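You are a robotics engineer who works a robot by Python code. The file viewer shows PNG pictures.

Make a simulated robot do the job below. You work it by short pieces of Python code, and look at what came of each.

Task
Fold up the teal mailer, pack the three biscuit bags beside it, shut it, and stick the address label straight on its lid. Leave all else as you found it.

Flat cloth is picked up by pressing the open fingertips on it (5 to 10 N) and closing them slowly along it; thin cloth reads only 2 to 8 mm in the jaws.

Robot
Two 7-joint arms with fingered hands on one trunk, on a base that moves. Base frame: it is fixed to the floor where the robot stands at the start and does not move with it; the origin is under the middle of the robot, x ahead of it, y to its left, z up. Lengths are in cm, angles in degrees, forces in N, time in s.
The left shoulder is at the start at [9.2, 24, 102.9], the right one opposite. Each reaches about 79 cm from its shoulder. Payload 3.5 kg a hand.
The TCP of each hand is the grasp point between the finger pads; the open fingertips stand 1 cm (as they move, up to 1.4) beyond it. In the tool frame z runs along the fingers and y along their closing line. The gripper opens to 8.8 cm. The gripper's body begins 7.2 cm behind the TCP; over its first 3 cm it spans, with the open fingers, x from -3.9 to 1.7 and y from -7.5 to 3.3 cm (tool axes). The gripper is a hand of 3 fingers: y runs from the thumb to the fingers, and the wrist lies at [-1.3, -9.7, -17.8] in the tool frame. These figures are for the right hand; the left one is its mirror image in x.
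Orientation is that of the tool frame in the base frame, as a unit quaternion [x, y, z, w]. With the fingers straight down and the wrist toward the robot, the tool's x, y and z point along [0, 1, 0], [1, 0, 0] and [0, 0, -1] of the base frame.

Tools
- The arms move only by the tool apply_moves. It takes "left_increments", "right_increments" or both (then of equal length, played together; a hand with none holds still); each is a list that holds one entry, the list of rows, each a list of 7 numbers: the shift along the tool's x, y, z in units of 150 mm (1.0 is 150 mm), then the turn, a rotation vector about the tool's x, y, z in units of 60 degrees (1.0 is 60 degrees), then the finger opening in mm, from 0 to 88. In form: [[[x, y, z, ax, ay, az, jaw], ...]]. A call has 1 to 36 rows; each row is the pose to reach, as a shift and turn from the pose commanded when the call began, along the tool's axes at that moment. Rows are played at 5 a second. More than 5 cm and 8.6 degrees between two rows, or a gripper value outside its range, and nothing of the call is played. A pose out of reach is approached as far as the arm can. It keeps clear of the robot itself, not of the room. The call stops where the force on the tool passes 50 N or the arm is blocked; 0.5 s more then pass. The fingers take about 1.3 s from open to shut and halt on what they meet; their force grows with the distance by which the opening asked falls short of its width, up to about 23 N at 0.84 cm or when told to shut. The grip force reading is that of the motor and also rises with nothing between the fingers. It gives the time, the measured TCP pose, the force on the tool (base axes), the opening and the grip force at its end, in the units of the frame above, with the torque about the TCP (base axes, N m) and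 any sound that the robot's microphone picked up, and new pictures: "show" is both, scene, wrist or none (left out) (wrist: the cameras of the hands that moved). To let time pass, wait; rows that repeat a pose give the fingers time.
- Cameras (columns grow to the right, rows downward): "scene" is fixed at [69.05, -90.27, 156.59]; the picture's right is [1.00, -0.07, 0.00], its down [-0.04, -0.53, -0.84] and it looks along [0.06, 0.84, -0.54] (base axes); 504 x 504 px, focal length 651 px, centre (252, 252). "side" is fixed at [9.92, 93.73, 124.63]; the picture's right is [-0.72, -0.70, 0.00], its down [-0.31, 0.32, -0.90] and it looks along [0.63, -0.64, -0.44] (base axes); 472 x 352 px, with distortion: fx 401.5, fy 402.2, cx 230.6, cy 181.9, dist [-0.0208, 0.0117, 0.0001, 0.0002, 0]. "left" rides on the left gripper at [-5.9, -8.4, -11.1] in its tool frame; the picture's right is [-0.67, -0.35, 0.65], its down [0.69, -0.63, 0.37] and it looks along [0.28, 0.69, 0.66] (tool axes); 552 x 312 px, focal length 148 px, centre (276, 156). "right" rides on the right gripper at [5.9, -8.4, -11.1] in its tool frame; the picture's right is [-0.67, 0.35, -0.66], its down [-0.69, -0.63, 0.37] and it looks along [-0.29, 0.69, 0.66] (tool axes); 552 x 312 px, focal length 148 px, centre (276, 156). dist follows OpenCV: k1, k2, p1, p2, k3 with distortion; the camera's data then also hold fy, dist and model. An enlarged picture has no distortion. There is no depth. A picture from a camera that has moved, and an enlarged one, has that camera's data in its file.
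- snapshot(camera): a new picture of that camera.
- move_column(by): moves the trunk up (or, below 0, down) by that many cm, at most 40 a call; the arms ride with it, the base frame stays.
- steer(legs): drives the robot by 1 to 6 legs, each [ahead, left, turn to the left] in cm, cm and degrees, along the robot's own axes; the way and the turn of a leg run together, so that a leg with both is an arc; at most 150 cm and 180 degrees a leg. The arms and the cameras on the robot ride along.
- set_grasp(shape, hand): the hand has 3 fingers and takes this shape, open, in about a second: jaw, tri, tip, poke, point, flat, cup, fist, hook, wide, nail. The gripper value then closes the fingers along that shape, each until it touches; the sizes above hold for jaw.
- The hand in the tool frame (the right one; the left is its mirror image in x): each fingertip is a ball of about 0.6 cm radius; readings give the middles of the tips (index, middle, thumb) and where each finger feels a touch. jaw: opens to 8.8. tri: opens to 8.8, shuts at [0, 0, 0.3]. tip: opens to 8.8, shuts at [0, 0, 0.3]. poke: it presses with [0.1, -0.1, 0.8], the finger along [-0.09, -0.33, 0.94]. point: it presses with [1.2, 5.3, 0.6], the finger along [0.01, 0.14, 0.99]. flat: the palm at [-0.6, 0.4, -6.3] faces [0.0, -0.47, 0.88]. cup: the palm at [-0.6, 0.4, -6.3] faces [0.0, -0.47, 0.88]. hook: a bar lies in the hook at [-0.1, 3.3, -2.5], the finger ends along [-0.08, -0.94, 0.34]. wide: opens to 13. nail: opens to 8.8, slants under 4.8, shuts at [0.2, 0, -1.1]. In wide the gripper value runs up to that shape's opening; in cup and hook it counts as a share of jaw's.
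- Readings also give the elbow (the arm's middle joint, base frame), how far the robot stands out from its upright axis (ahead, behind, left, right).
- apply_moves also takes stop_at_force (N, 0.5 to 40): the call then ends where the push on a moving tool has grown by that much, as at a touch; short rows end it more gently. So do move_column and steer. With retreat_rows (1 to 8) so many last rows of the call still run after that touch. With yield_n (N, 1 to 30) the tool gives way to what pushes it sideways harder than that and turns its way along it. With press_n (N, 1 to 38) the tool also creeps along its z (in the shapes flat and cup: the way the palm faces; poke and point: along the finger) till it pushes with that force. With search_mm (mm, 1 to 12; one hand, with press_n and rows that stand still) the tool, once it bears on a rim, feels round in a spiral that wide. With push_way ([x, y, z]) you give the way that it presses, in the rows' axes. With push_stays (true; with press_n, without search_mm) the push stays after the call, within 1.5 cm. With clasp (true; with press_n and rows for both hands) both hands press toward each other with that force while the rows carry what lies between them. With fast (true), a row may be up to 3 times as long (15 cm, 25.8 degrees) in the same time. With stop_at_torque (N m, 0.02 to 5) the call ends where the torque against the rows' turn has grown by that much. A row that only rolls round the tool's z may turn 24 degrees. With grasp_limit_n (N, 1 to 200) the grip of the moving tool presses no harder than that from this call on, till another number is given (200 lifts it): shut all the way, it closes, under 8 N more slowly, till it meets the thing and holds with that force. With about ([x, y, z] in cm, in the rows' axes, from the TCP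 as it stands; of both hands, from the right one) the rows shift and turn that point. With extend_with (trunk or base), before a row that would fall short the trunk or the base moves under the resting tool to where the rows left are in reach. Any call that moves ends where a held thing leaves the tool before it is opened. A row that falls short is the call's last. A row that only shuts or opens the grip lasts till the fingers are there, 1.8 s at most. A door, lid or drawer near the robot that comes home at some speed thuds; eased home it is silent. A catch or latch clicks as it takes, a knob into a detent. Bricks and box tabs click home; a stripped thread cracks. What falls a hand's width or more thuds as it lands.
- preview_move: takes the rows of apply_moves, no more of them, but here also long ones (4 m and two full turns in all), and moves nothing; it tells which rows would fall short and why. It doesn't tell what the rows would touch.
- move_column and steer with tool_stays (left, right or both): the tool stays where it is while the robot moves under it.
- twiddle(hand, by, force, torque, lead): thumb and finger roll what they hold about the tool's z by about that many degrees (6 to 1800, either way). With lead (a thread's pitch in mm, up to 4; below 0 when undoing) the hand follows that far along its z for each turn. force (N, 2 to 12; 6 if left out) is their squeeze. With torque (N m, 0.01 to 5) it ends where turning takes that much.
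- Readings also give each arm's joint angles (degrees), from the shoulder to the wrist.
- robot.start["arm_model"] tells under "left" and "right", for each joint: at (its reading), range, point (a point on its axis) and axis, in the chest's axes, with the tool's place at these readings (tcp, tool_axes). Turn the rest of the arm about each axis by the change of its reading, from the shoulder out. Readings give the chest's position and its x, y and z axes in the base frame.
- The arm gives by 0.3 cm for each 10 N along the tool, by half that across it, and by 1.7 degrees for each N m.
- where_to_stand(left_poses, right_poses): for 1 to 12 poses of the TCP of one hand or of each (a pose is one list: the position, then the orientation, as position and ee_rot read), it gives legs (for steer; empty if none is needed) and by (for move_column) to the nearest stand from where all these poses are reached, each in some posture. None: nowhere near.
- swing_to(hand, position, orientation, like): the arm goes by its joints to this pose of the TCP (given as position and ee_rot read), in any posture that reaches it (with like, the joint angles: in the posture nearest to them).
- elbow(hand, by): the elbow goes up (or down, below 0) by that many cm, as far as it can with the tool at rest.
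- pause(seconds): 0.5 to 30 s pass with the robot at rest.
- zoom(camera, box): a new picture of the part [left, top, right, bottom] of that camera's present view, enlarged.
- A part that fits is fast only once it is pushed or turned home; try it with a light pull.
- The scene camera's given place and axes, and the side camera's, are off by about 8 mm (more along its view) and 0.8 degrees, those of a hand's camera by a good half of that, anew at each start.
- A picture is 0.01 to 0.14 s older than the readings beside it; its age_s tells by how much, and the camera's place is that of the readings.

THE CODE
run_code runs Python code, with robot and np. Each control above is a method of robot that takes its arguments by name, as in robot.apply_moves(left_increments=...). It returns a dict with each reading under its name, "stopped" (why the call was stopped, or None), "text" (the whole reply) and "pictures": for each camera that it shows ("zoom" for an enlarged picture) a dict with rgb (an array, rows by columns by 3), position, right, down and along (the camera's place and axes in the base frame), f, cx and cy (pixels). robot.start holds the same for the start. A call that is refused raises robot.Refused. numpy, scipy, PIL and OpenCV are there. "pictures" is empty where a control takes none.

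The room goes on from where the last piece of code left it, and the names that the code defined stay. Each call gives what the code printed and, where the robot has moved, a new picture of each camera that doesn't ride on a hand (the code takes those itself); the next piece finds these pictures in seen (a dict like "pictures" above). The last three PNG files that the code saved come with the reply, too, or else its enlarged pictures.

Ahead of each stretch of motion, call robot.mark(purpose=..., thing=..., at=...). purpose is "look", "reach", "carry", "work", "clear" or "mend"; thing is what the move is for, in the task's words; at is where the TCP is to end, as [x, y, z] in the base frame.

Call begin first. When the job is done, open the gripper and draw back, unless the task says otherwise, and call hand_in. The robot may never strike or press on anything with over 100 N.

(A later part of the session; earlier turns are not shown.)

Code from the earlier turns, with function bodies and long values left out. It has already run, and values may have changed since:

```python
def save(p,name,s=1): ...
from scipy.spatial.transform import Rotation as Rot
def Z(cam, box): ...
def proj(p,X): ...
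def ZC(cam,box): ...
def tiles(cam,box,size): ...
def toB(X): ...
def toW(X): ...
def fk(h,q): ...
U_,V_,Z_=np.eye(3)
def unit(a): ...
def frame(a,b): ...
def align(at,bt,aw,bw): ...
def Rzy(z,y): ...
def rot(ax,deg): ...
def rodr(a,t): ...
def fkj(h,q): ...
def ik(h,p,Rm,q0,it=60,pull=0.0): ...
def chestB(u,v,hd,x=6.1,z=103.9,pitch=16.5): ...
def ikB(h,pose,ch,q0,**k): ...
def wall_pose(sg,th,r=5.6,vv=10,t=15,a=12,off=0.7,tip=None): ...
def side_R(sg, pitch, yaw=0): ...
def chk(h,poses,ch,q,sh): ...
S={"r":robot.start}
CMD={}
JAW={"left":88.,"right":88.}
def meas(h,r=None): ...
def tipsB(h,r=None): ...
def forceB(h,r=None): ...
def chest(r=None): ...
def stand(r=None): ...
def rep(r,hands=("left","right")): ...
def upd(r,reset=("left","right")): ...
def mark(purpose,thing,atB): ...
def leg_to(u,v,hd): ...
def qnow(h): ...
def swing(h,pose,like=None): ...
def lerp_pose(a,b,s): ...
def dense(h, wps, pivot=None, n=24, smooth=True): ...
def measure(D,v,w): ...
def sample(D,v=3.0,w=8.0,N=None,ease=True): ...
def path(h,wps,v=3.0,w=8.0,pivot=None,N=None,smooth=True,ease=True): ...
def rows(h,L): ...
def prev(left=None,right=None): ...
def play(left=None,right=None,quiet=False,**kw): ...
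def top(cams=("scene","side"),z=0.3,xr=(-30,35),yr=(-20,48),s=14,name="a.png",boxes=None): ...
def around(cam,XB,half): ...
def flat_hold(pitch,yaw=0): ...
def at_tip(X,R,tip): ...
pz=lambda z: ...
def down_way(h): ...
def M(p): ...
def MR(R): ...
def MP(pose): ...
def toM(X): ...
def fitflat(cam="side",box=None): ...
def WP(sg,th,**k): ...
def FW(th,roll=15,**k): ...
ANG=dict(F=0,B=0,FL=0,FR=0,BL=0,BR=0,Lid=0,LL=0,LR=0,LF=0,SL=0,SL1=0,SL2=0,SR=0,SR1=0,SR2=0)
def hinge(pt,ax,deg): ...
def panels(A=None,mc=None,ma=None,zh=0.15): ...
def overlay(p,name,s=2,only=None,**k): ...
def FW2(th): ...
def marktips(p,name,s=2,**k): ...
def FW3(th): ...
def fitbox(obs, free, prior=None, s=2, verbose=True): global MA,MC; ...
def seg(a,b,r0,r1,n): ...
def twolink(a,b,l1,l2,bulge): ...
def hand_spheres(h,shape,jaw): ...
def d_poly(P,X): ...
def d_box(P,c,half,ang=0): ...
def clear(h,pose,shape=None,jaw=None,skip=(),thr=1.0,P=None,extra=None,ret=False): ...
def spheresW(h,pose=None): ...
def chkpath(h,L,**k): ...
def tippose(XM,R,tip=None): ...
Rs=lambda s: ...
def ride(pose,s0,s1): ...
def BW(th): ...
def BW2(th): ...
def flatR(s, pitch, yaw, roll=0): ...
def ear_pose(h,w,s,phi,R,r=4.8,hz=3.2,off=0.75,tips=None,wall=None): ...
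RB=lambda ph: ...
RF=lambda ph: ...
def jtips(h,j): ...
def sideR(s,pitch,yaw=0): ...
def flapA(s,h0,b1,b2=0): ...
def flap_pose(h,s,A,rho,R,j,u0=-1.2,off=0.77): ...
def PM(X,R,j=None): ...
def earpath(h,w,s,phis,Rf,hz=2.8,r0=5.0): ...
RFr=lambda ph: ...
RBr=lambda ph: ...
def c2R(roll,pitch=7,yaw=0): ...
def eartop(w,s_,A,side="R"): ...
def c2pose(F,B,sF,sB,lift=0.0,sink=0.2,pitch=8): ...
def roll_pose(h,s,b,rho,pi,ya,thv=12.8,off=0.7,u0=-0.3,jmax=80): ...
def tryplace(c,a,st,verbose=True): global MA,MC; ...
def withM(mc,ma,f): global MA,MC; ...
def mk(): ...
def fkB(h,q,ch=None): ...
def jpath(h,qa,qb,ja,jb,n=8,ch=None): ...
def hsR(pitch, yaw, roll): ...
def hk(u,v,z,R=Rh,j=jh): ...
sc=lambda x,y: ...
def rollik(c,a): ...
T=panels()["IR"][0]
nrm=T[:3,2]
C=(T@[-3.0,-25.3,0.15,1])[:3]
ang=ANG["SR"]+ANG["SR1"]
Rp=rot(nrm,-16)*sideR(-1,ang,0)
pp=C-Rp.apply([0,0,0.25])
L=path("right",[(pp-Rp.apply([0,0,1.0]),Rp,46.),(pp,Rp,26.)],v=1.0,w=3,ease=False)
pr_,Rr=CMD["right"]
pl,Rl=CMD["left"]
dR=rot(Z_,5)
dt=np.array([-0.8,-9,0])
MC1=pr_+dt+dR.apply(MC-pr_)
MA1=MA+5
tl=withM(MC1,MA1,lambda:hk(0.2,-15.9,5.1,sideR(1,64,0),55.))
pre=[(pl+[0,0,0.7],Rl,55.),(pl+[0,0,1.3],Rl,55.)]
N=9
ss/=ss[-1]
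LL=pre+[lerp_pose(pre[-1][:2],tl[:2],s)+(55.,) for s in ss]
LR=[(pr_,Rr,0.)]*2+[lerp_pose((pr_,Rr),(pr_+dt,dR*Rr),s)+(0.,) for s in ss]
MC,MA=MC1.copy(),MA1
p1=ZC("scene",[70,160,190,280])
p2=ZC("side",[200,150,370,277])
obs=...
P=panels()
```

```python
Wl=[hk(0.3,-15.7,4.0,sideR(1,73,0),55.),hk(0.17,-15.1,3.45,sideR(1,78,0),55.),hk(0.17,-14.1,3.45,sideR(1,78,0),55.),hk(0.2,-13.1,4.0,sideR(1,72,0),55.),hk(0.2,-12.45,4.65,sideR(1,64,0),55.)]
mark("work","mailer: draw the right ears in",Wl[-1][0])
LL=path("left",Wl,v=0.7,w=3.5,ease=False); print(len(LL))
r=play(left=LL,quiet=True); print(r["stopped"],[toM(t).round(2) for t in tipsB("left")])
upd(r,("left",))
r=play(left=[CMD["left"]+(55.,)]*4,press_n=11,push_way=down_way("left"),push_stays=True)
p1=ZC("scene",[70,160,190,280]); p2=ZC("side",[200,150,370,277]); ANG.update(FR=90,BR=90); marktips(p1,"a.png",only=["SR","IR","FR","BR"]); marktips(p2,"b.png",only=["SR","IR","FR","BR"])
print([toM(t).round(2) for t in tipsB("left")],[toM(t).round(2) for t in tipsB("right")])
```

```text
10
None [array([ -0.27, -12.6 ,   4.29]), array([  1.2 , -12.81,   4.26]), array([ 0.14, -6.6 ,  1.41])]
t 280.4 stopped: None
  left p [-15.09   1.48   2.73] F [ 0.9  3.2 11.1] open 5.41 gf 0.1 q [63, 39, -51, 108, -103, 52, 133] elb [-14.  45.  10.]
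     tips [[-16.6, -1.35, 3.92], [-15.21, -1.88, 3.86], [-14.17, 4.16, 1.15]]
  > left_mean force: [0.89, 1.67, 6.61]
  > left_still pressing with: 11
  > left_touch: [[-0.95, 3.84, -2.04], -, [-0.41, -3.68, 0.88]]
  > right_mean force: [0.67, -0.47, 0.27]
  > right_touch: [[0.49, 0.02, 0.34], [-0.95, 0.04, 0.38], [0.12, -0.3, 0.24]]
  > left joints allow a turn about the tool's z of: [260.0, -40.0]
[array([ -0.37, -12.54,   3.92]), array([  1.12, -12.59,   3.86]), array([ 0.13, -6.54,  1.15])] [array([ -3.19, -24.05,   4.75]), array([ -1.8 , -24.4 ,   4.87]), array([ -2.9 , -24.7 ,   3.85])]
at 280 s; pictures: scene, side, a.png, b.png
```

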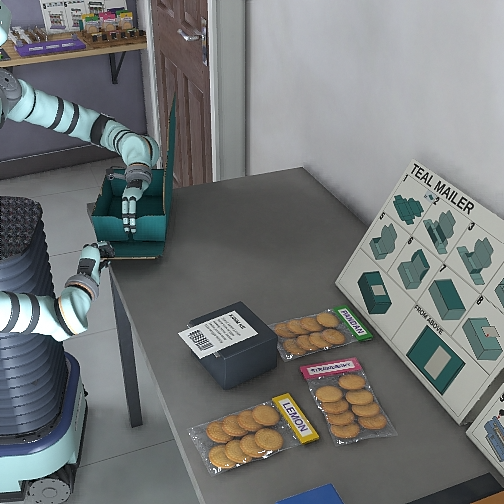

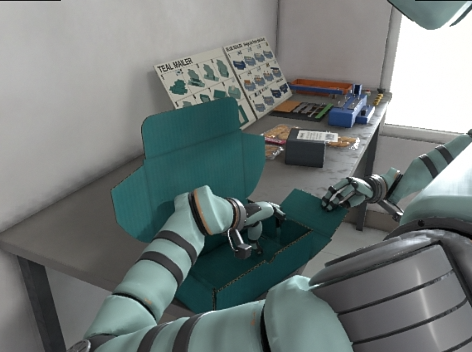

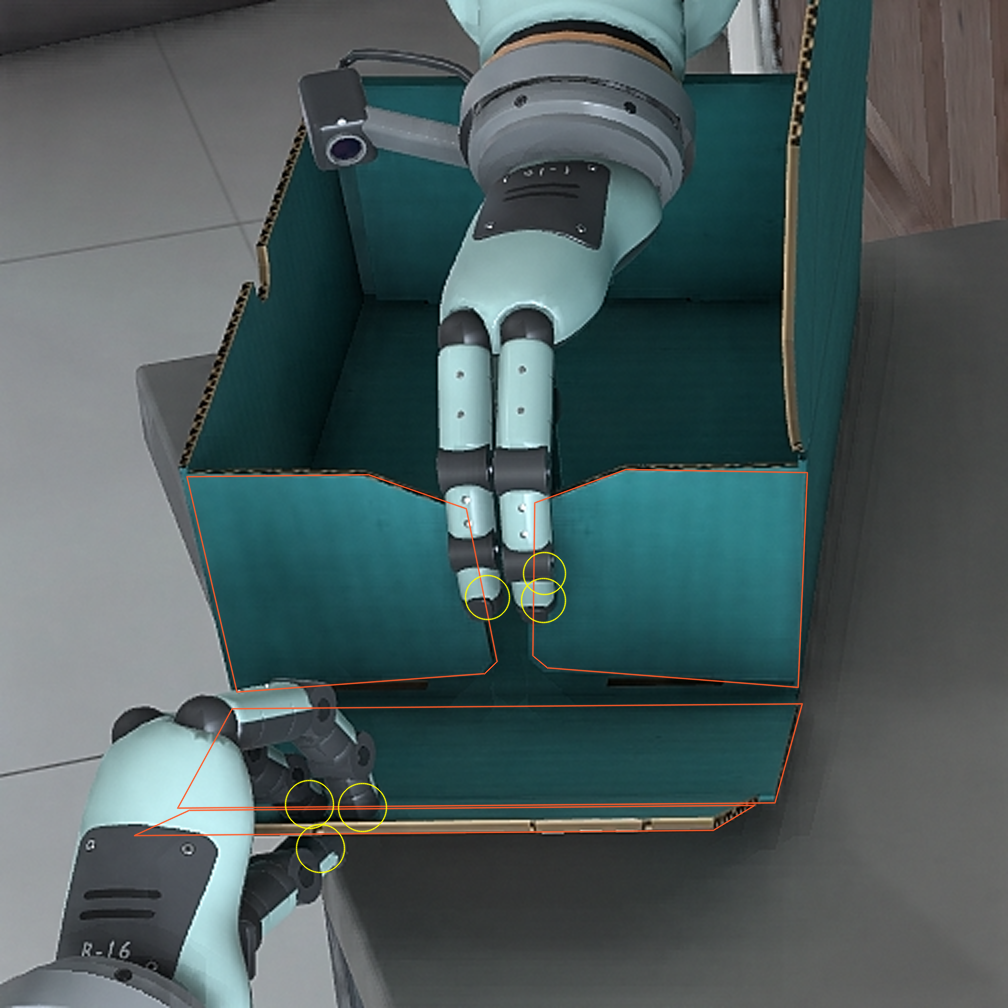

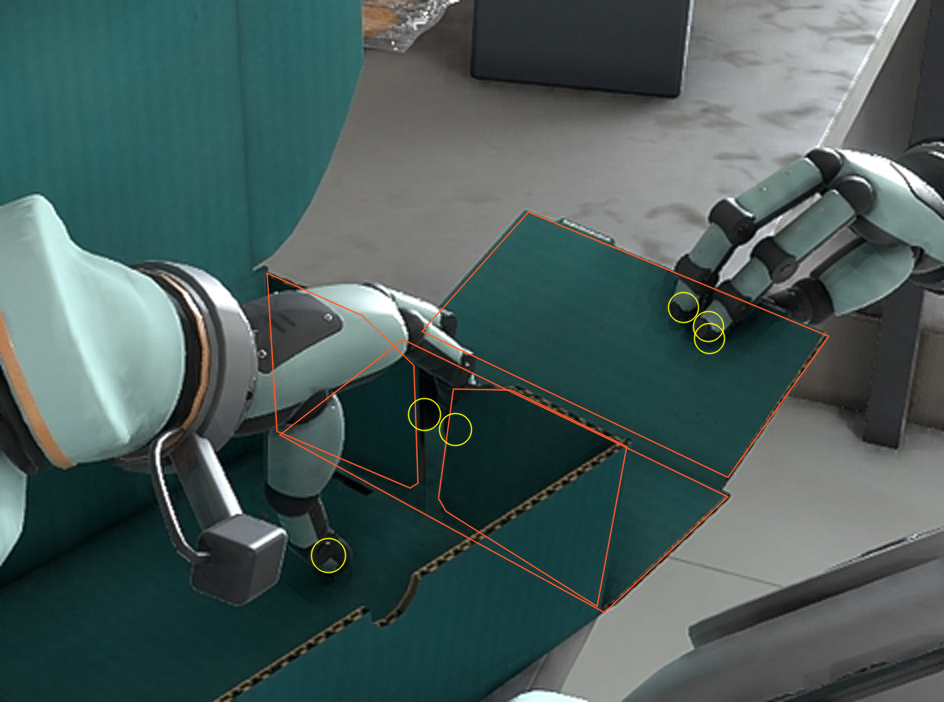

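```python
pr_,Rr=meas("right"); upd(S["r"],("right",))
T0=panels()["IR"][0]; Cp=pr_+Rr.apply([0,0,0.28]); loc=np.linalg.inv(T0)@np.r_[Cp,1]; print(loc.round(2))
e1=MR(Rot.identity()).apply(U_)
def pinchR(h0,b,dp):
    T=panels(dict(ANG,SR=h0,SR1=b))["IR"][0]; R=rot(e1,-dp)*Rr
    return ((T@loc)[:3]-R.apply([0,0,0.28]),R,0.)
W=[pinchR(*k) for k in [(20,18,5),(32,18,11),(44,17,17),(55,16,22),(66,15,26)]]
print([toM(w[0]).round(1) for w in W], MR(Rot.identity()).inv().apply(W[-1][1].apply(Z_)).round(2))
print(clear("right",W[-1],P=panels(dict(ANG,SR=66,SR1=15)),extra=spheresW("left"),thr=1.5))
L=path("right",W,v=1.3,w=4); print(len(L)); prev(right=L)
mark("work","mailer: raise the right side wall",W[-1][0])
r=play(right=L,stop_at_force=8); rep(r,["left"])
ANG.update(SR=66,SR1=15)
p1=ZC("scene",[70,145,190,265]); p2=ZC("side",[200,150,370,277]); marktips(p1,"a.png",only=["SR","IR","FR","BR"]); marktips(p2,"b.png",only=["SR","IR","FR","BR"])
```

```text
[ -2.72 -25.27   0.26   1.  ]
[array([ -2.8, -23.7,   6.6]), array([ -2.8, -22.1,   8.8]), array([ -2.8, -20.2,  10.7]), array([ -2.8, -18.2,  12. ]), array([ -2.8, -15.9,  12.9])] [ 0.32  0.54 -0.78]
{'IR': ('thumbtip', -0.3)}
11
every row is in reach
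right fingertips at the last pose, as now bent (base frame): [[46.9, 36.1, 90.8], [48.2, 35.9, 91.1], [47.2, 35.2, 90.4]]
t 285.9 stopped: None
  right p [-19.89  -3.85  13.01] F [-3.3 -1.6 -0.6] open 0.0 gf 11.6 q [59, 100, -56, 141, 1, 10, 62] elb [-51. -36.  30.]
     tips [[-19.98, -3.18, 12.82], [-18.69, -3.75, 13.27], [-19.92, -4.33, 12.49]]
  > left_still pressing with: 11
  > left_touch: [[-0.94, 3.73, -2.69], -, [-0.41, -2.45, 1.05]]
  > right_touch: [[0.39, -0.05, 0.23], [-1.09, 0.25, 0.36], [0.05, -0.3, 0.39]]
  > right joints allow a turn about the tool's z of: [10.0, -180.0]
t 285.9 stopped: None
  left p [-14.92   1.44   2.27] F [ 3.9  1.2 10.3] open 3.71 gf 0.5 q [62, 38, -51, 107, -102, 52, 132] elb [-14.  45.  10.]
     tips [[-16.21, -0.81, 3.04], [-14.82, -1.17, 3.03], [-14.29, 3.31, 1.08]]
  > left_still pressing with: 11
  > left_touch: [[-0.94, 3.73, -2.69], -, [-0.41, -2.45, 1.05]]
  > right_touch: [[0.39, -0.05, 0.23], [-1.09, 0.25, 0.36], [0.05, -0.3, 0.39]]
  > right joints allow a turn about the tool's z of: [10.0, -180.0]
at 286 s; pictures: scene, side, a.png, b.png
```

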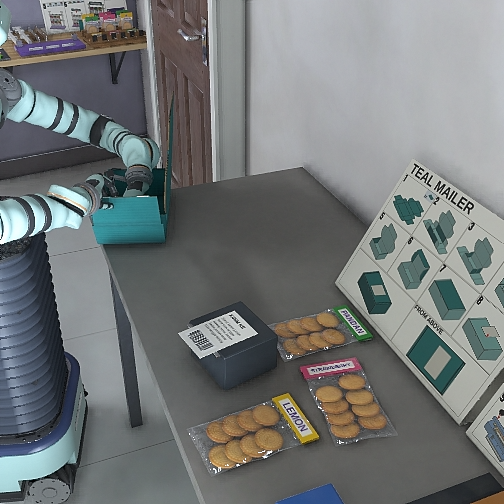

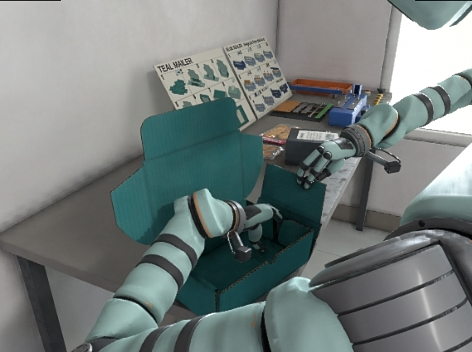

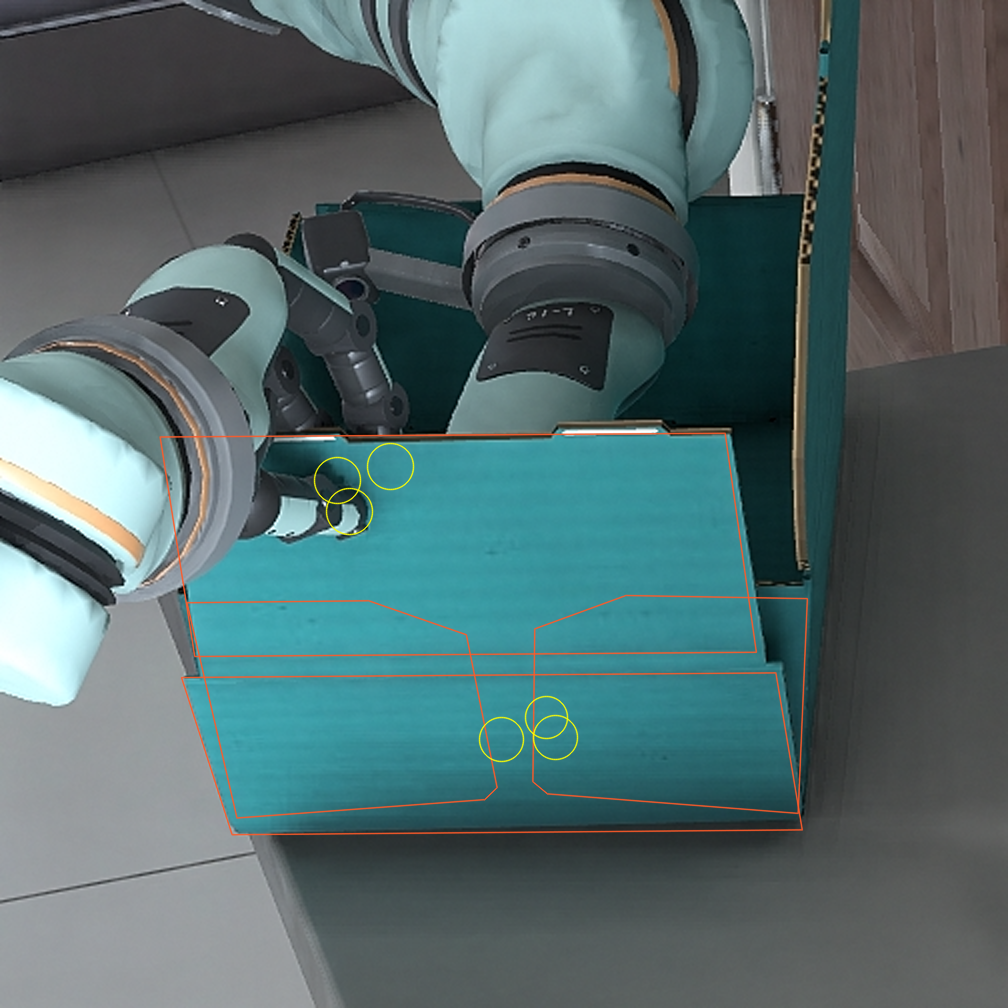

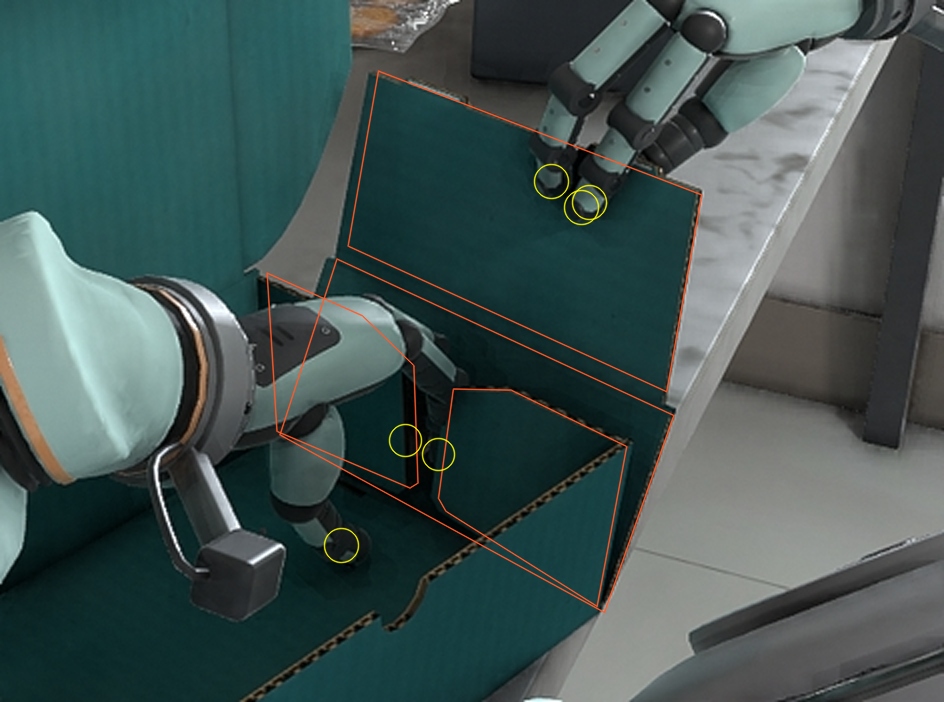

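```python
Wb=[pinchR(57,14,20),pinchR(47,13,14)]
LR=path("right",Wb,v=1.3,w=4,ease=False); print(len(LR))
r=play(right=LR)
upd(r,("left",)); JAW["left"]=37.; pl,Rl=CMD["left"]
Wl=[(pl+[0,0,1.3],Rl,38.),hk(0.4,-12.8,6.2,sideR(1,66,0),42.),hk(0.4,-12.3,9.2,sideR(1,70,0),40.),hk(0.4,-7,10.0,sideR(1,77,0),26.),PM([0.3,0.3,7],sideR(1,85,0),10.),PM([0.3,2.4,2.6],sideR(1,88,0),4.)]
LL=path("left",Wl,v=2.0,w=5); print(len(LL)); ANG.update(SR=47,SR1=13)
chkpath("left",LL,extra=spheresW("right"),thr=0.5)
mark("reach","mailer: hold its base down",Wl[-1][0])
r=play(left=LL,quiet=True); print(r["stopped"])
if not r["stopped"]:
    r=play(left=[CMD["left"]+(4.,)]*5,press_n=15,push_way=down_way("left"),push_stays=True); rep(r,["right"])
ANG.update(FR=82,BR=82)
p1=ZC("scene",[70,145,190,265]); p2=ZC("side",[200,150,370,277]); marktips(p1,"a.png",only=["SR","IR","FR","BR"]); marktips(p2,"b.png",only=["SR","IR","FR","BR"])
```

```text
4
t 287.6 stopped: None
  right p [-21.24  -7.62  11.  ] F [ 1.1  0.2 -1.4] open 0.0 gf 12.4 q [20, 98, -28, 133, 19, 32, 25] elb [-55. -37.  28.]
     tips [[-21.33, -6.92, 10.94], [-20.01, -7.68, 11.32], [-21.23, -7.98, 10.4]]
  > left_still pressing with: 11
  > left_touch: [[-1.04, 3.59, -2.79], -, [-0.46, -2.49, 0.85]]
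  > right_touch: [[0.45, 0.01, 0.16], [-1.1, 0.19, 0.34], [0.02, -0.25, 0.32]]
  > right joints allow a turn about the tool's z of: [30.0, -170.0]
13
   row 0 {'FR': ('index', -0.4), 'BR': ('middle', -0.7)}
   row 1 {'FR': ('index', 0.1), 'BR': ('middle', 0.2)}
None
t 292.2 stopped: None
  left p [-11.1   12.31   1.41] F [-1.7 -2.5 13.3] open 0.26 gf 0.1 q [71, 55, -56, 114, -107, 69, 132] elb [-12.  50.  18.]
     tips [[-11.8, 11.76, 1.02], [-10.46, 11.18, 1.14], [-10.97, 12.99, 1.17]]
  > left_mean force: [0.03, -1.48, 9.03]
  > left_still pressing with: 15
  > left_touch: [[-0.83, 0.88, 1.02], -, [-0.39, -0.9, 1.02]]
  > right_mean force: [0.54, 3.2, -4.47]
  > right_touch: [[0.24, -0.03, 0.16], [-0.84, 0.1, 0.11], [0.01, -0.29, 0.35]]
  > left joints allow a turn about the tool's z of: [360.0, -40.0]
t 292.2 stopped: None
  right p [-21.28  -7.56  10.64] F [ 1.8  4.9 -6.2] open 0.0 gf 12.1 q [20, 98, -29, 133, 19, 32, 26] elb [-55. -37.  28.]
     tips [[-21.39, -7.07, 10.58], [-20.4, -7.52, 10.85], [-21.35, -7.89, 10.02]]
  > left_mean force: [0.03, -1.48, 9.03]
  > left_still pressing with: 15
  > left_touch: [[-0.83, 0.88, 1.02], -, [-0.39, -0.9, 1.02]]
  > right_mean force: [0.54, 3.2, -4.47]
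  > right_touch: [[0.24, -0.03, 0.16], [-0.84, 0.1, 0.11], [0.01, -0.29, 0.35]]
  > left joints allow a turn about the tool's z of: [360.0, -40.0]
at 292 s; pictures: scene, side, a.png, b.png
```

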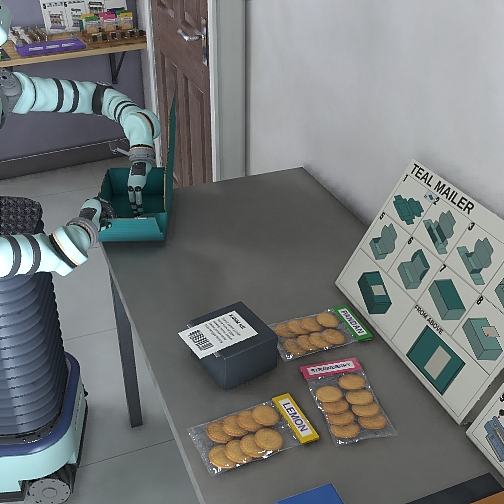

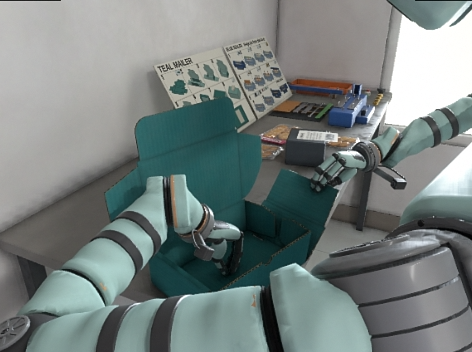

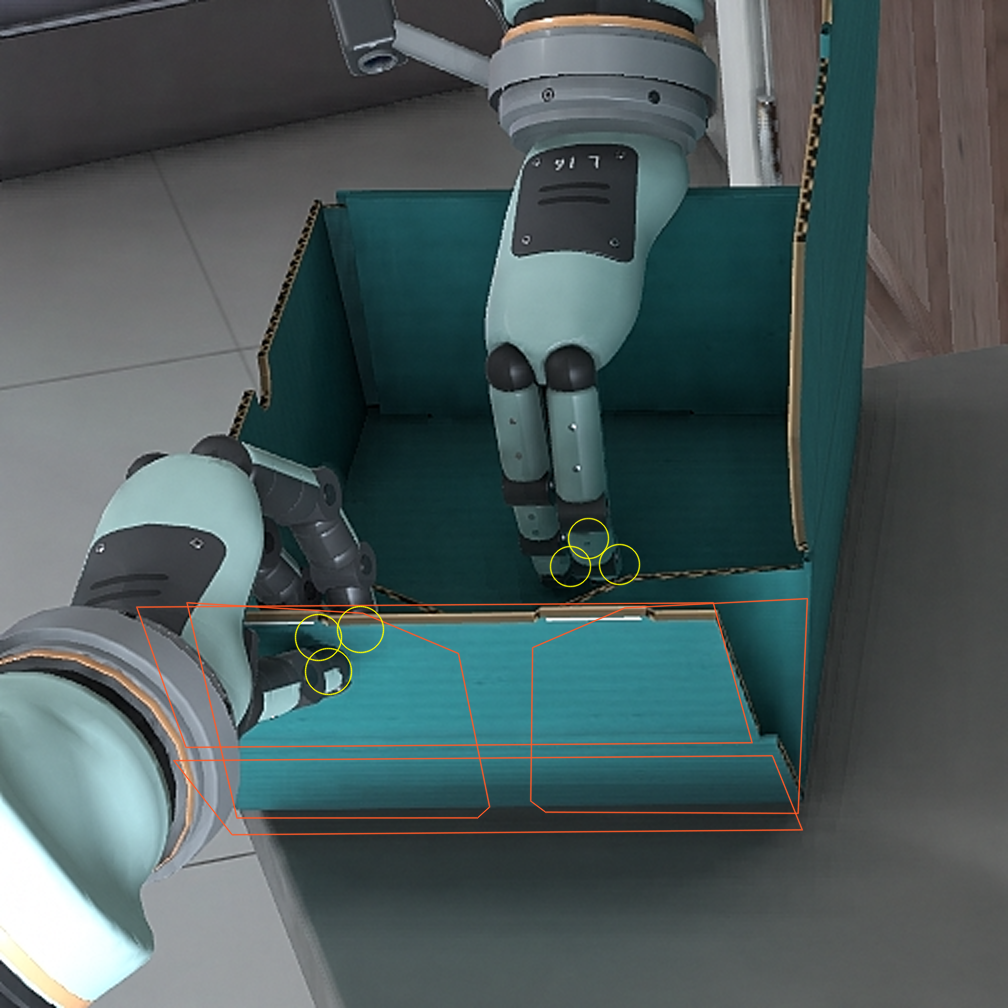

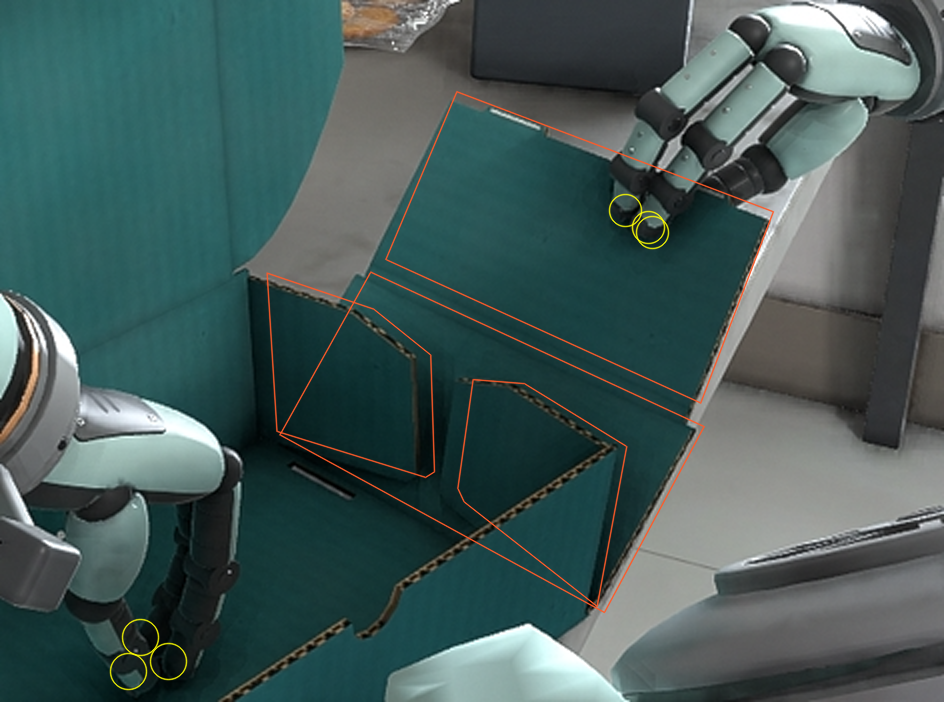

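```python
MC[2]=0.3
obs=[(p1,715,607,"IR",7.1,-27.1),(p1,778,738,"SR",7.75,-19.3),(p1,800,800,"SR",7.75,-12),(p1,809,565,"B",14.85,-11.7),(p1,320,202,"F",-14.9,11.7),(p2,457,96,"IR",7.1,-27.1),(p2,769,219,"IR",-7.1,-27.1),(p2,698,429,"SR",-7.75,-19.3),(p2,615,448,"F",-14.9,-11.7),(p2,592,612,"SR",-7.75,-12),(p2,248,273,"B",14.85,-11.7)]
fitbox(obs,["u","v","z","a","SR","SR1"]); MC[2]=0
upd(S["r"],("right",)); pr_,Rr2=CMD["right"]
def fk_(u,v,z,pi,ya,j): 
    R=sideR(-1,pi,ya); return (M([u,v,z])-R.apply(jtips("right",j)[:2].mean(0)),R,float(j))
print([toM(t).round(2) for t in tipsB("right")])
A=flapA(-1,38,20,0); print([toM(x).round(1) for x in panels(A)["IR"][1]])
st=flap_pose("right",-1,A,5.0,sideR(-1,22,16),68.,u0=-2.8,off=2.0)
pre=[(pr_,Rr2,12.),(pr_+Rr2.apply([0,-0.3,-0.3]),Rr2,24.)]
CMD["right"]=pre[-1][:2]; JAW["right"]=24.
W=[fk_(-3,-22.6,14.6,38,18,28),fk_(-3.2,-25.6,13.2,30,17,44),fk_(-3,-25.3,9.6,24,16,62),st]
L=pre+path("right",W,v=1.8,w=5); CMD["right"]=(pr_,Rr2); print(len(L)); chkpath("right",L,P=panels(A),thr=1.0)
mark("reach","mailer: right side flap",st[0])
r=play(right=L,grasp_limit_n=200); rep(r,["left"])
ANG.update(SR=38,SR1=20)
p1=ZC("scene",[70,145,190,265]); p2=ZC("side",[200,150,370,277]); marktips(p1,"a.png",only=["SR","IR","FR","BR"]); marktips(p2,"b.png",only=["SR","IR","FR","BR"])
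```

```text
{'u': np.float64(-12.03), 'v': np.float64(11.24), 'z': np.float64(0.31), 'a': np.float64(-18.52), 'SR': np.float64(44.75), 'SR1': np.float64(10.41)} res cm [0.05 0.09 0.1  0.06 0.14 0.18 0.08 0.11 0.15 0.12 0.12]
[array([ -3.06, -20.34,  10.58]), array([ -1.98, -20.45,  10.85]), array([ -2.77, -21.1 ,  10.02])]
[array([ -7.3, -18.1,   5.2]), array([ -7.1, -21.9,  11.3]), array([  7.1, -21.9,  11.3]), array([  7.3, -18.1,   5.2])]
13
   row 0 {'IR': ('thumbtip', -0.2)}
   row 1 {'IR': ('thumbtip', 0.7)}
   row 2 {'IR': ('thumbtip', 0.7)}
t 297.2 stopped: None
  right p [-23.09 -10.67   5.26] F [-0.3 -1.1 -0.1] open 6.95 gf 0.0 q [14, 81, -36, 115, 7, 63, 16] elb [-57. -36.  18.]
     tips [[-22.43, -8.9, 8.99], [-21.36, -9.62, 8.81], [-23.74, -11.74, 1.25]]
  > left_still pressing with: 15
  > left_touch: [[-0.58, 0.29, 0.6], -, [-0.27, -0.34, 0.54]]
  > right_touch: [[0.77, 4.51, 0.84], -, -]
  > right joints allow a turn about the tool's z of: [80.0, -190.0]
t 297.2 stopped: None
  left p [-11.27  12.39   1.21] F [-0.5  2.2 15.7] open 0.6 gf 5.7 q [71, 54, -56, 114, -107, 69, 132] elb [-12.  50.  18.]
     tips [[-11.79, 12.1, 1.03], [-10.63, 11.6, 1.07], [-11.13, 12.69, 1.28]]
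  > left_still pressing with: 15
  > left_touch: [[-0.58, 0.29, 0.6], -, [-0.27, -0.34, 0.54]]
  > right_touch: [[0.77, 4.51, 0.84], -, -]
  > right joints allow a turn about the tool's z of: [80.0, -190.0]
at 297 s; pictures: scene, side, a.png, b.png
```

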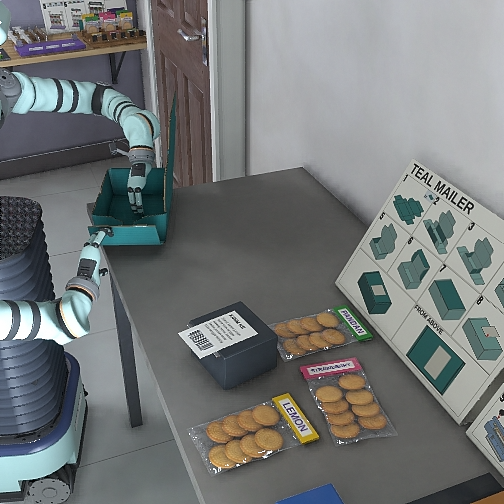

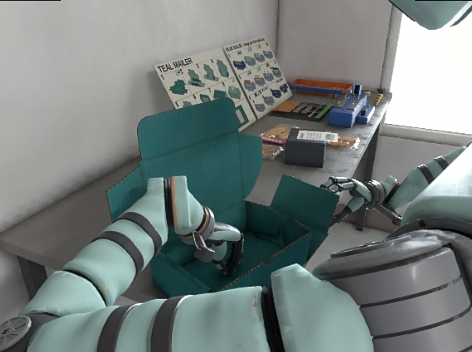

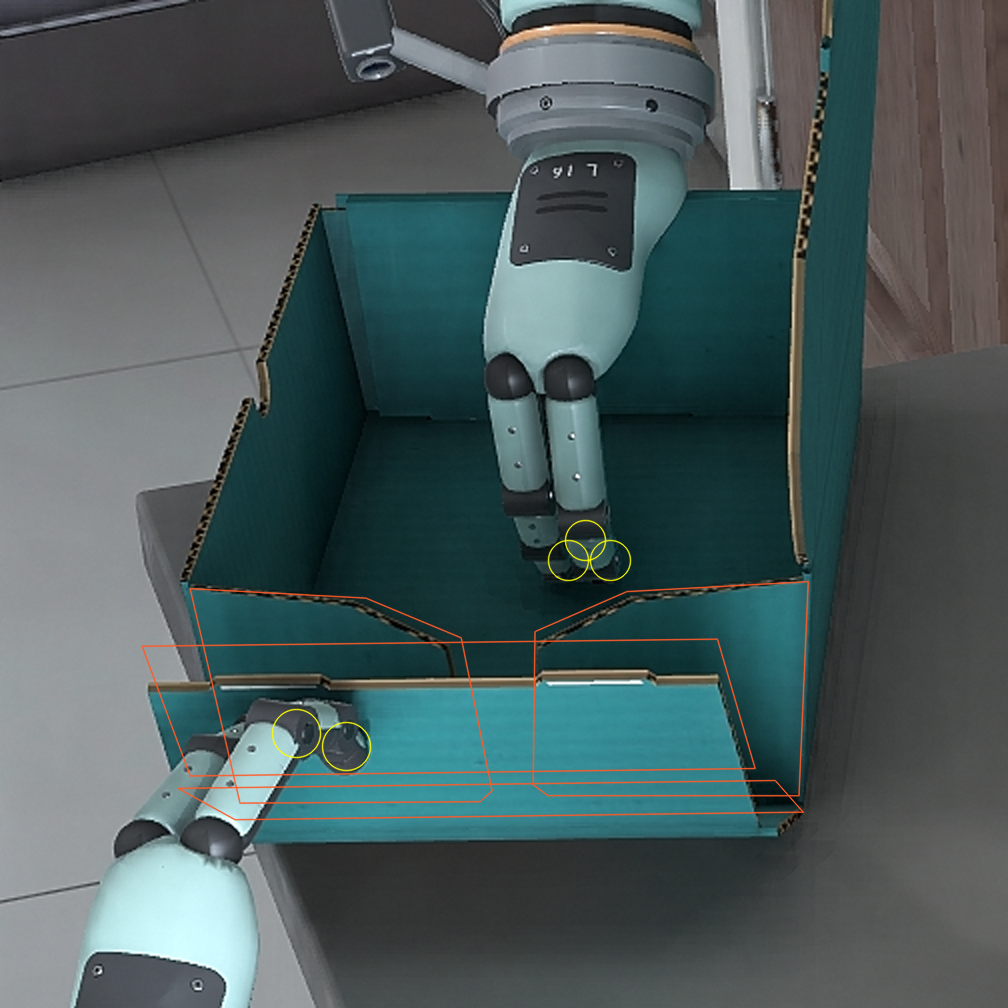

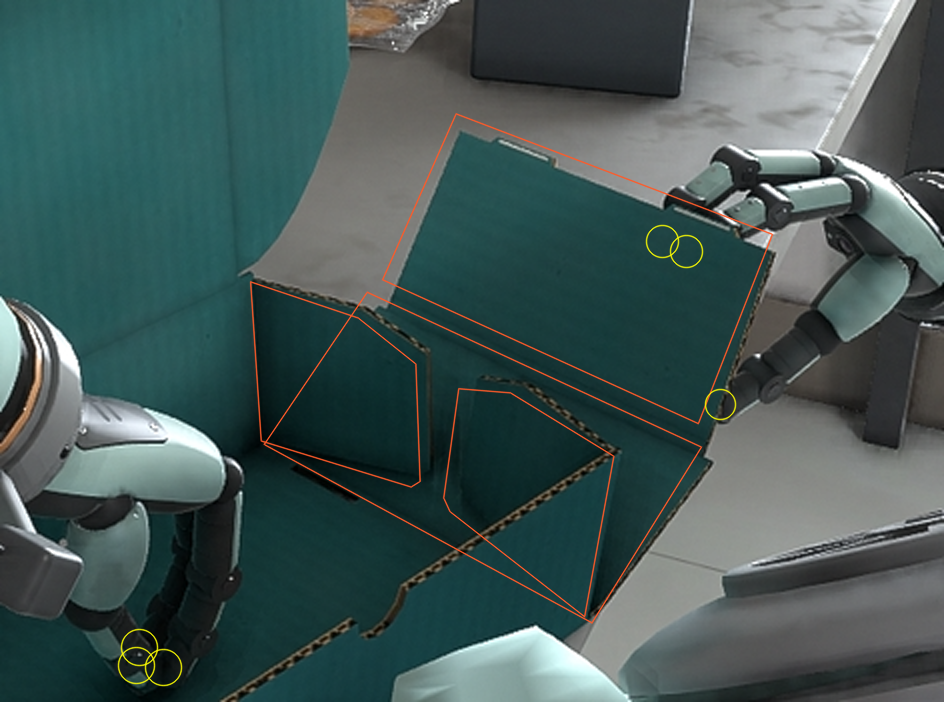

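```python
MC[2]=0.14
obs=[(p1,719,679,"IR",7.1,-27.1),(p1,149,687,"IR",-7.1,-27.1),(p1,779,832,"SR",7.75,-19.3),(p1,802,808,"SR",7.75,-12),(p1,808,575,"B",14.85,-11.7),(p1,318,207,"F",-14.9,11.7),(p1,186,582,"F",-14.9,-11.7),(p2,460,132,"IR",7.1,-27.1),(p2,774,253,"IR",-7.1,-27.1),(p2,712,461,"SR",-7.75,-19.3),(p2,618,452,"F",-14.9,-11.7),(p2,592,621,"SR",-7.75,-12),(p2,250,275,"B",14.85,-11.7),(p1,448,645,"FR",-13.1,-18.9),(p2,480,378,"FR",-13.1,-18.9),(p2,428,350,"BR",13.1,-18.9)]
fitbox(obs,["u","v","a","SR","SR1","FR","BR","F","B"]); MC[2]=0
T=panels()["IR"][0]; print([ (np.linalg.inv(T)@np.r_[t,1])[:3].round(2) for t in tipsB("right")])
seq=[(32,25,5.0,21,15,66,-2.6),(39,28,4.6,21,14,68,-2.4),(47,31,4.5,22,13,72,-2.1)]
W=[flap_pose("right",-1,flapA(-1,h0,b,0),rho,sideR(-1,pi,ya),float(j),u0=u0,off=0.7) for h0,b,rho,pi,ya,j,u0 in seq]
L=path("right",W,v=0.9,w=3.5,ease=False); print(len(L)); chkpath("right",L,skip=("IR",),thr=0.6)
mark("work","mailer: roll the right side wall over the ears",W[-1][0])
r=play(right=L,stop_at_force=5)
ANG.update(SR=47,SR1=31)
p1=ZC("scene",[70,145,190,265]); p2=ZC("side",[200,150,370,277]); marktips(p1,"a.png",only=["SR","IR","FR","BR"]); marktips(p2,"b.png",only=["SR","IR","FR","BR"])
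```

```text
{'u': np.float64(-12.02), 'v': np.float64(11.21), 'a': np.float64(-18.44), 'SR': np.float64(26.39), 'SR1': np.float64(34.85), 'FR': np.float64(75.45), 'BR': np.float64(74.78), 'F': np.float64(84.63), 'B': np.float64(84.33)} res cm [0.05 0.08 0.04 0.06 0.07 0.12 0.1  0.06 0.05 0.12 0.12 0.09 0.02 0.02
 0.06 0.01]
[array([ -3.52, -26.05,  -0.52]), array([ -2.27, -26.05,  -0.9 ]), array([ -3.87, -20.76,  -6.96])]
5
t 299.6 stopped: None
  right p [-21.26  -7.69   6.88] F [-0.4 -1.4 -0.2] open 7.52 gf 0.0 q [20, 78, -38, 118, 7, 56, 22] elb [-54. -35.  17.]
     tips [[-20.71, -5.87, 10.84], [-19.45, -6.52, 10.63], [-21.97, -8.79, 2.79]]
  > left_still pressing with: 15
  > left_touch: [[-0.68, 0.26, 0.57], -, [-0.21, -0.43, 0.56]]
  > right_touch: [[0.73, 4.9, 0.77], -, -]
  > right joints allow a turn about the tool's z of: [50.0, -190.0]
at 300 s; pictures: scene, side, a.png, b.png
```

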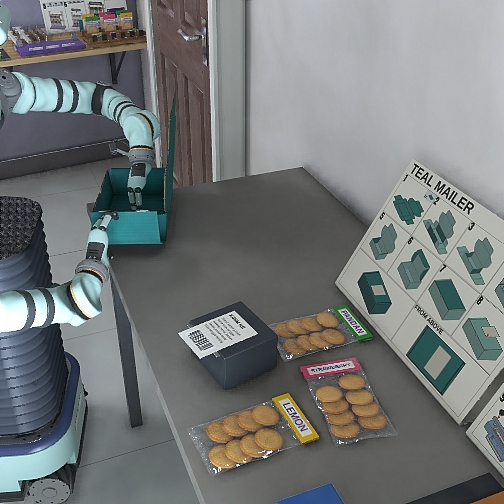

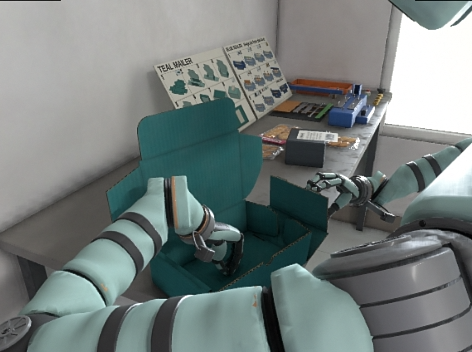

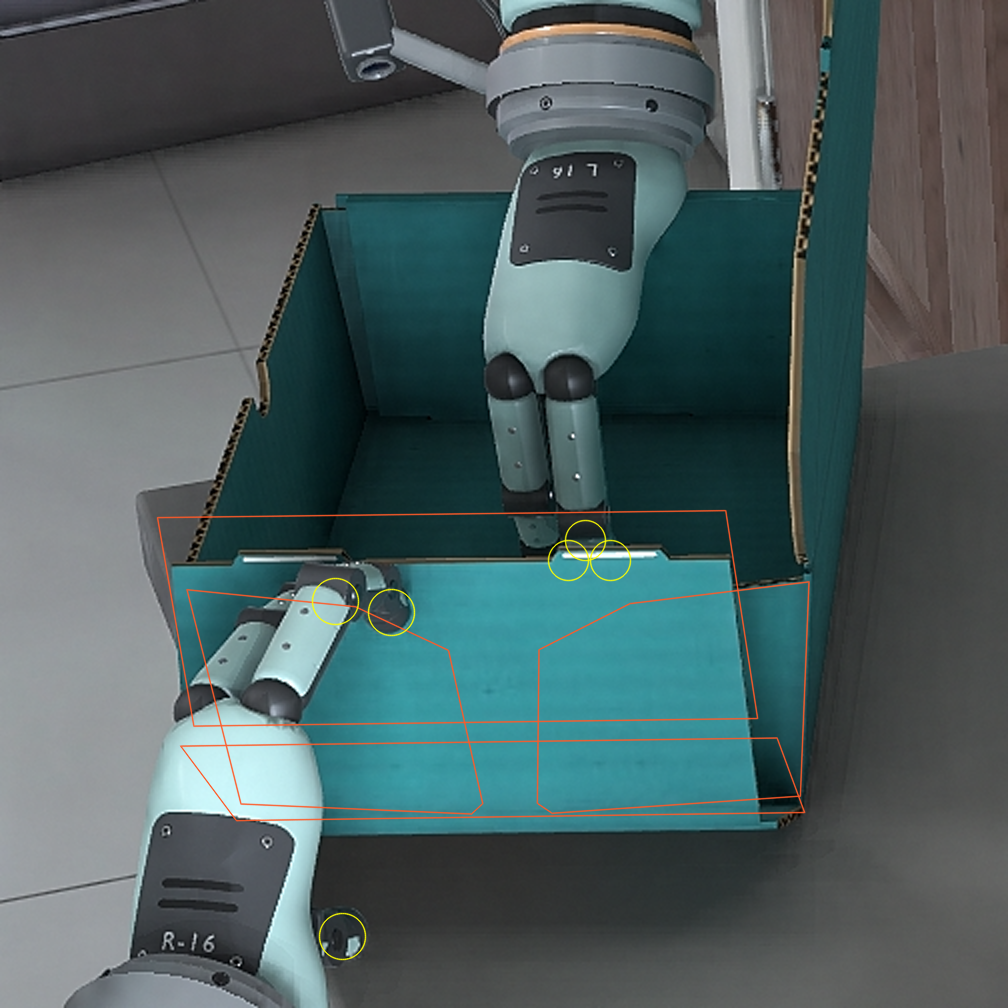

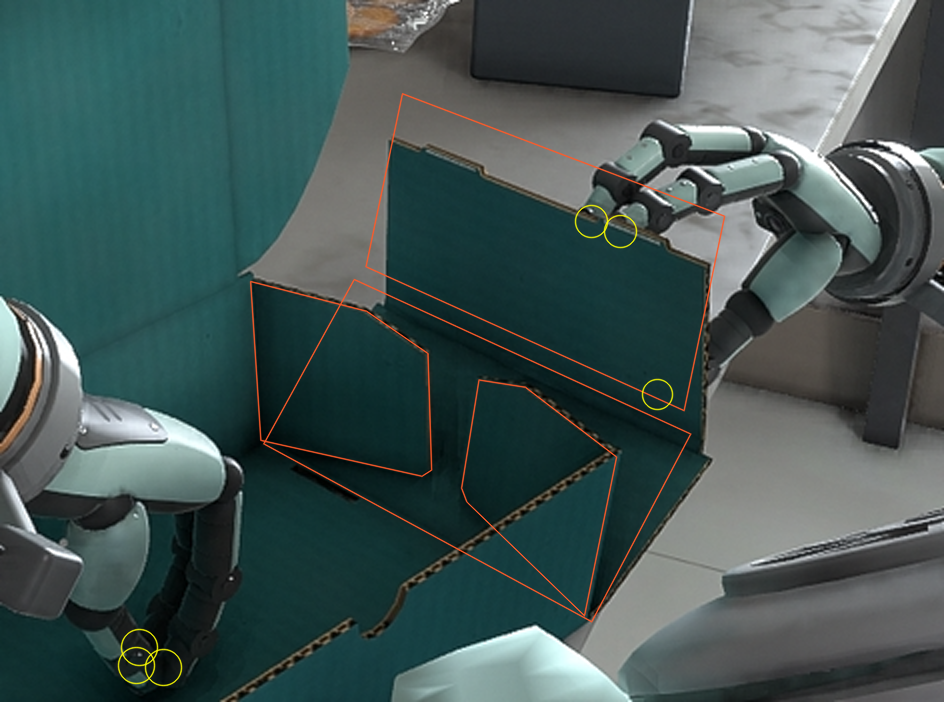

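```python
ANG.update(SR=26,SR1=42)
W=[flap_pose("right",-1,flapA(-1,26,b,0),rho,sideR(-1,pi,ya),float(j),u0=u0,off=0.75) for b,rho,pi,ya,j,u0 in [(52,5.6,21,14,66,-2.3),(41,4.4,20,15,58,-2.5)]]
L=path("right",W,v=1.1,w=3.5,ease=False); chkpath("right",L,skip=("IR",),thr=0.5)
mark("mend","mailer: right side wall caught on the ears; ease it back",W[-1][0])
r=play(right=L)
upd(r,("left",))
Wl=[PM([0.3,1,5.2],sideR(1,86,0),12.),hk(0.3,-7,9.8,sideR(1,79,0),34.),hk(0.25,-13.2,10.0,sideR(1,76,0),50.),hk(0.2,-15.3,7.6,sideR(1,76,0),55.),hk(0.17,-15.3,4.3,sideR(1,77,0),55.)]
LL=path("left",Wl,v=2.3,w=6); print(len(LL)); chkpath("left",LL,extra=spheresW("right"),thr=0.8)
mark("mend","mailer: hook the right ears again",Wl[-1][0])
r=play(left=LL); upd(r,("left",))
print([toM(t).round(2) for t in tipsB("left")],[toM(t).round(2) for t in tipsB("right")])
p1=ZC("scene",[70,145,190,265]); p2=ZC("side",[200,150,370,277]); marktips(p1,"a.png",only=["SR","IR","FR","BR"]); marktips(p2,"b.png",only=["SR","IR","FR","BR"])
p3=Z("left",[240,100,380,200]); save(p3,"c.png",2)
```

```text
t 300.9 stopped: None
  right p [-22.11  -9.45   4.8 ] F [-0.4 -1.3 -1. ] open 5.45 gf 0.1 q [16, 77, -38, 114, 5, 62, 17] elb [-56. -35.  16.]
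     tips [[-21.68, -8.03, 7.74], [-20.48, -8.65, 7.96], [-22.67, -10.31, 1.43]]
  > left_still pressing with: 15
  > left_touch: [[-0.57, 0.27, 0.55], -, [-0.2, -0.35, 0.61]]
  > right_touch: [[0.87, 3.62, 1.02], -, -]
  > right joints allow a turn about the tool's z of: [90.0, -190.0]
12
t 303.8 stopped: None
  left p [-15.83   0.02   3.08] F [ 0.8 -0.5  0.4] open 5.48 gf 0.1 q [74, 36, -57, 107, -114, 61, 146] elb [-11.  41.  14.]
     tips [[-17.34, -2.9, 3.56], [-16.05, -3.3, 3.53], [-14.78, 3.02, 2.03]]
  > left joints allow a turn about the tool's z of: [360.0, -30.0]
[array([ -0.58, -15.06,   3.56]), array([  0.77, -15.04,   3.53]), array([-0.03, -8.64,  2.03])] [array([ -3.06, -21.13,   7.97]), array([ -1.68, -21.49,   7.93]), array([ -3.2 , -23.72,   1.32])]
at 304 s; pictures: scene, side, a.png, b.png, c.png
```

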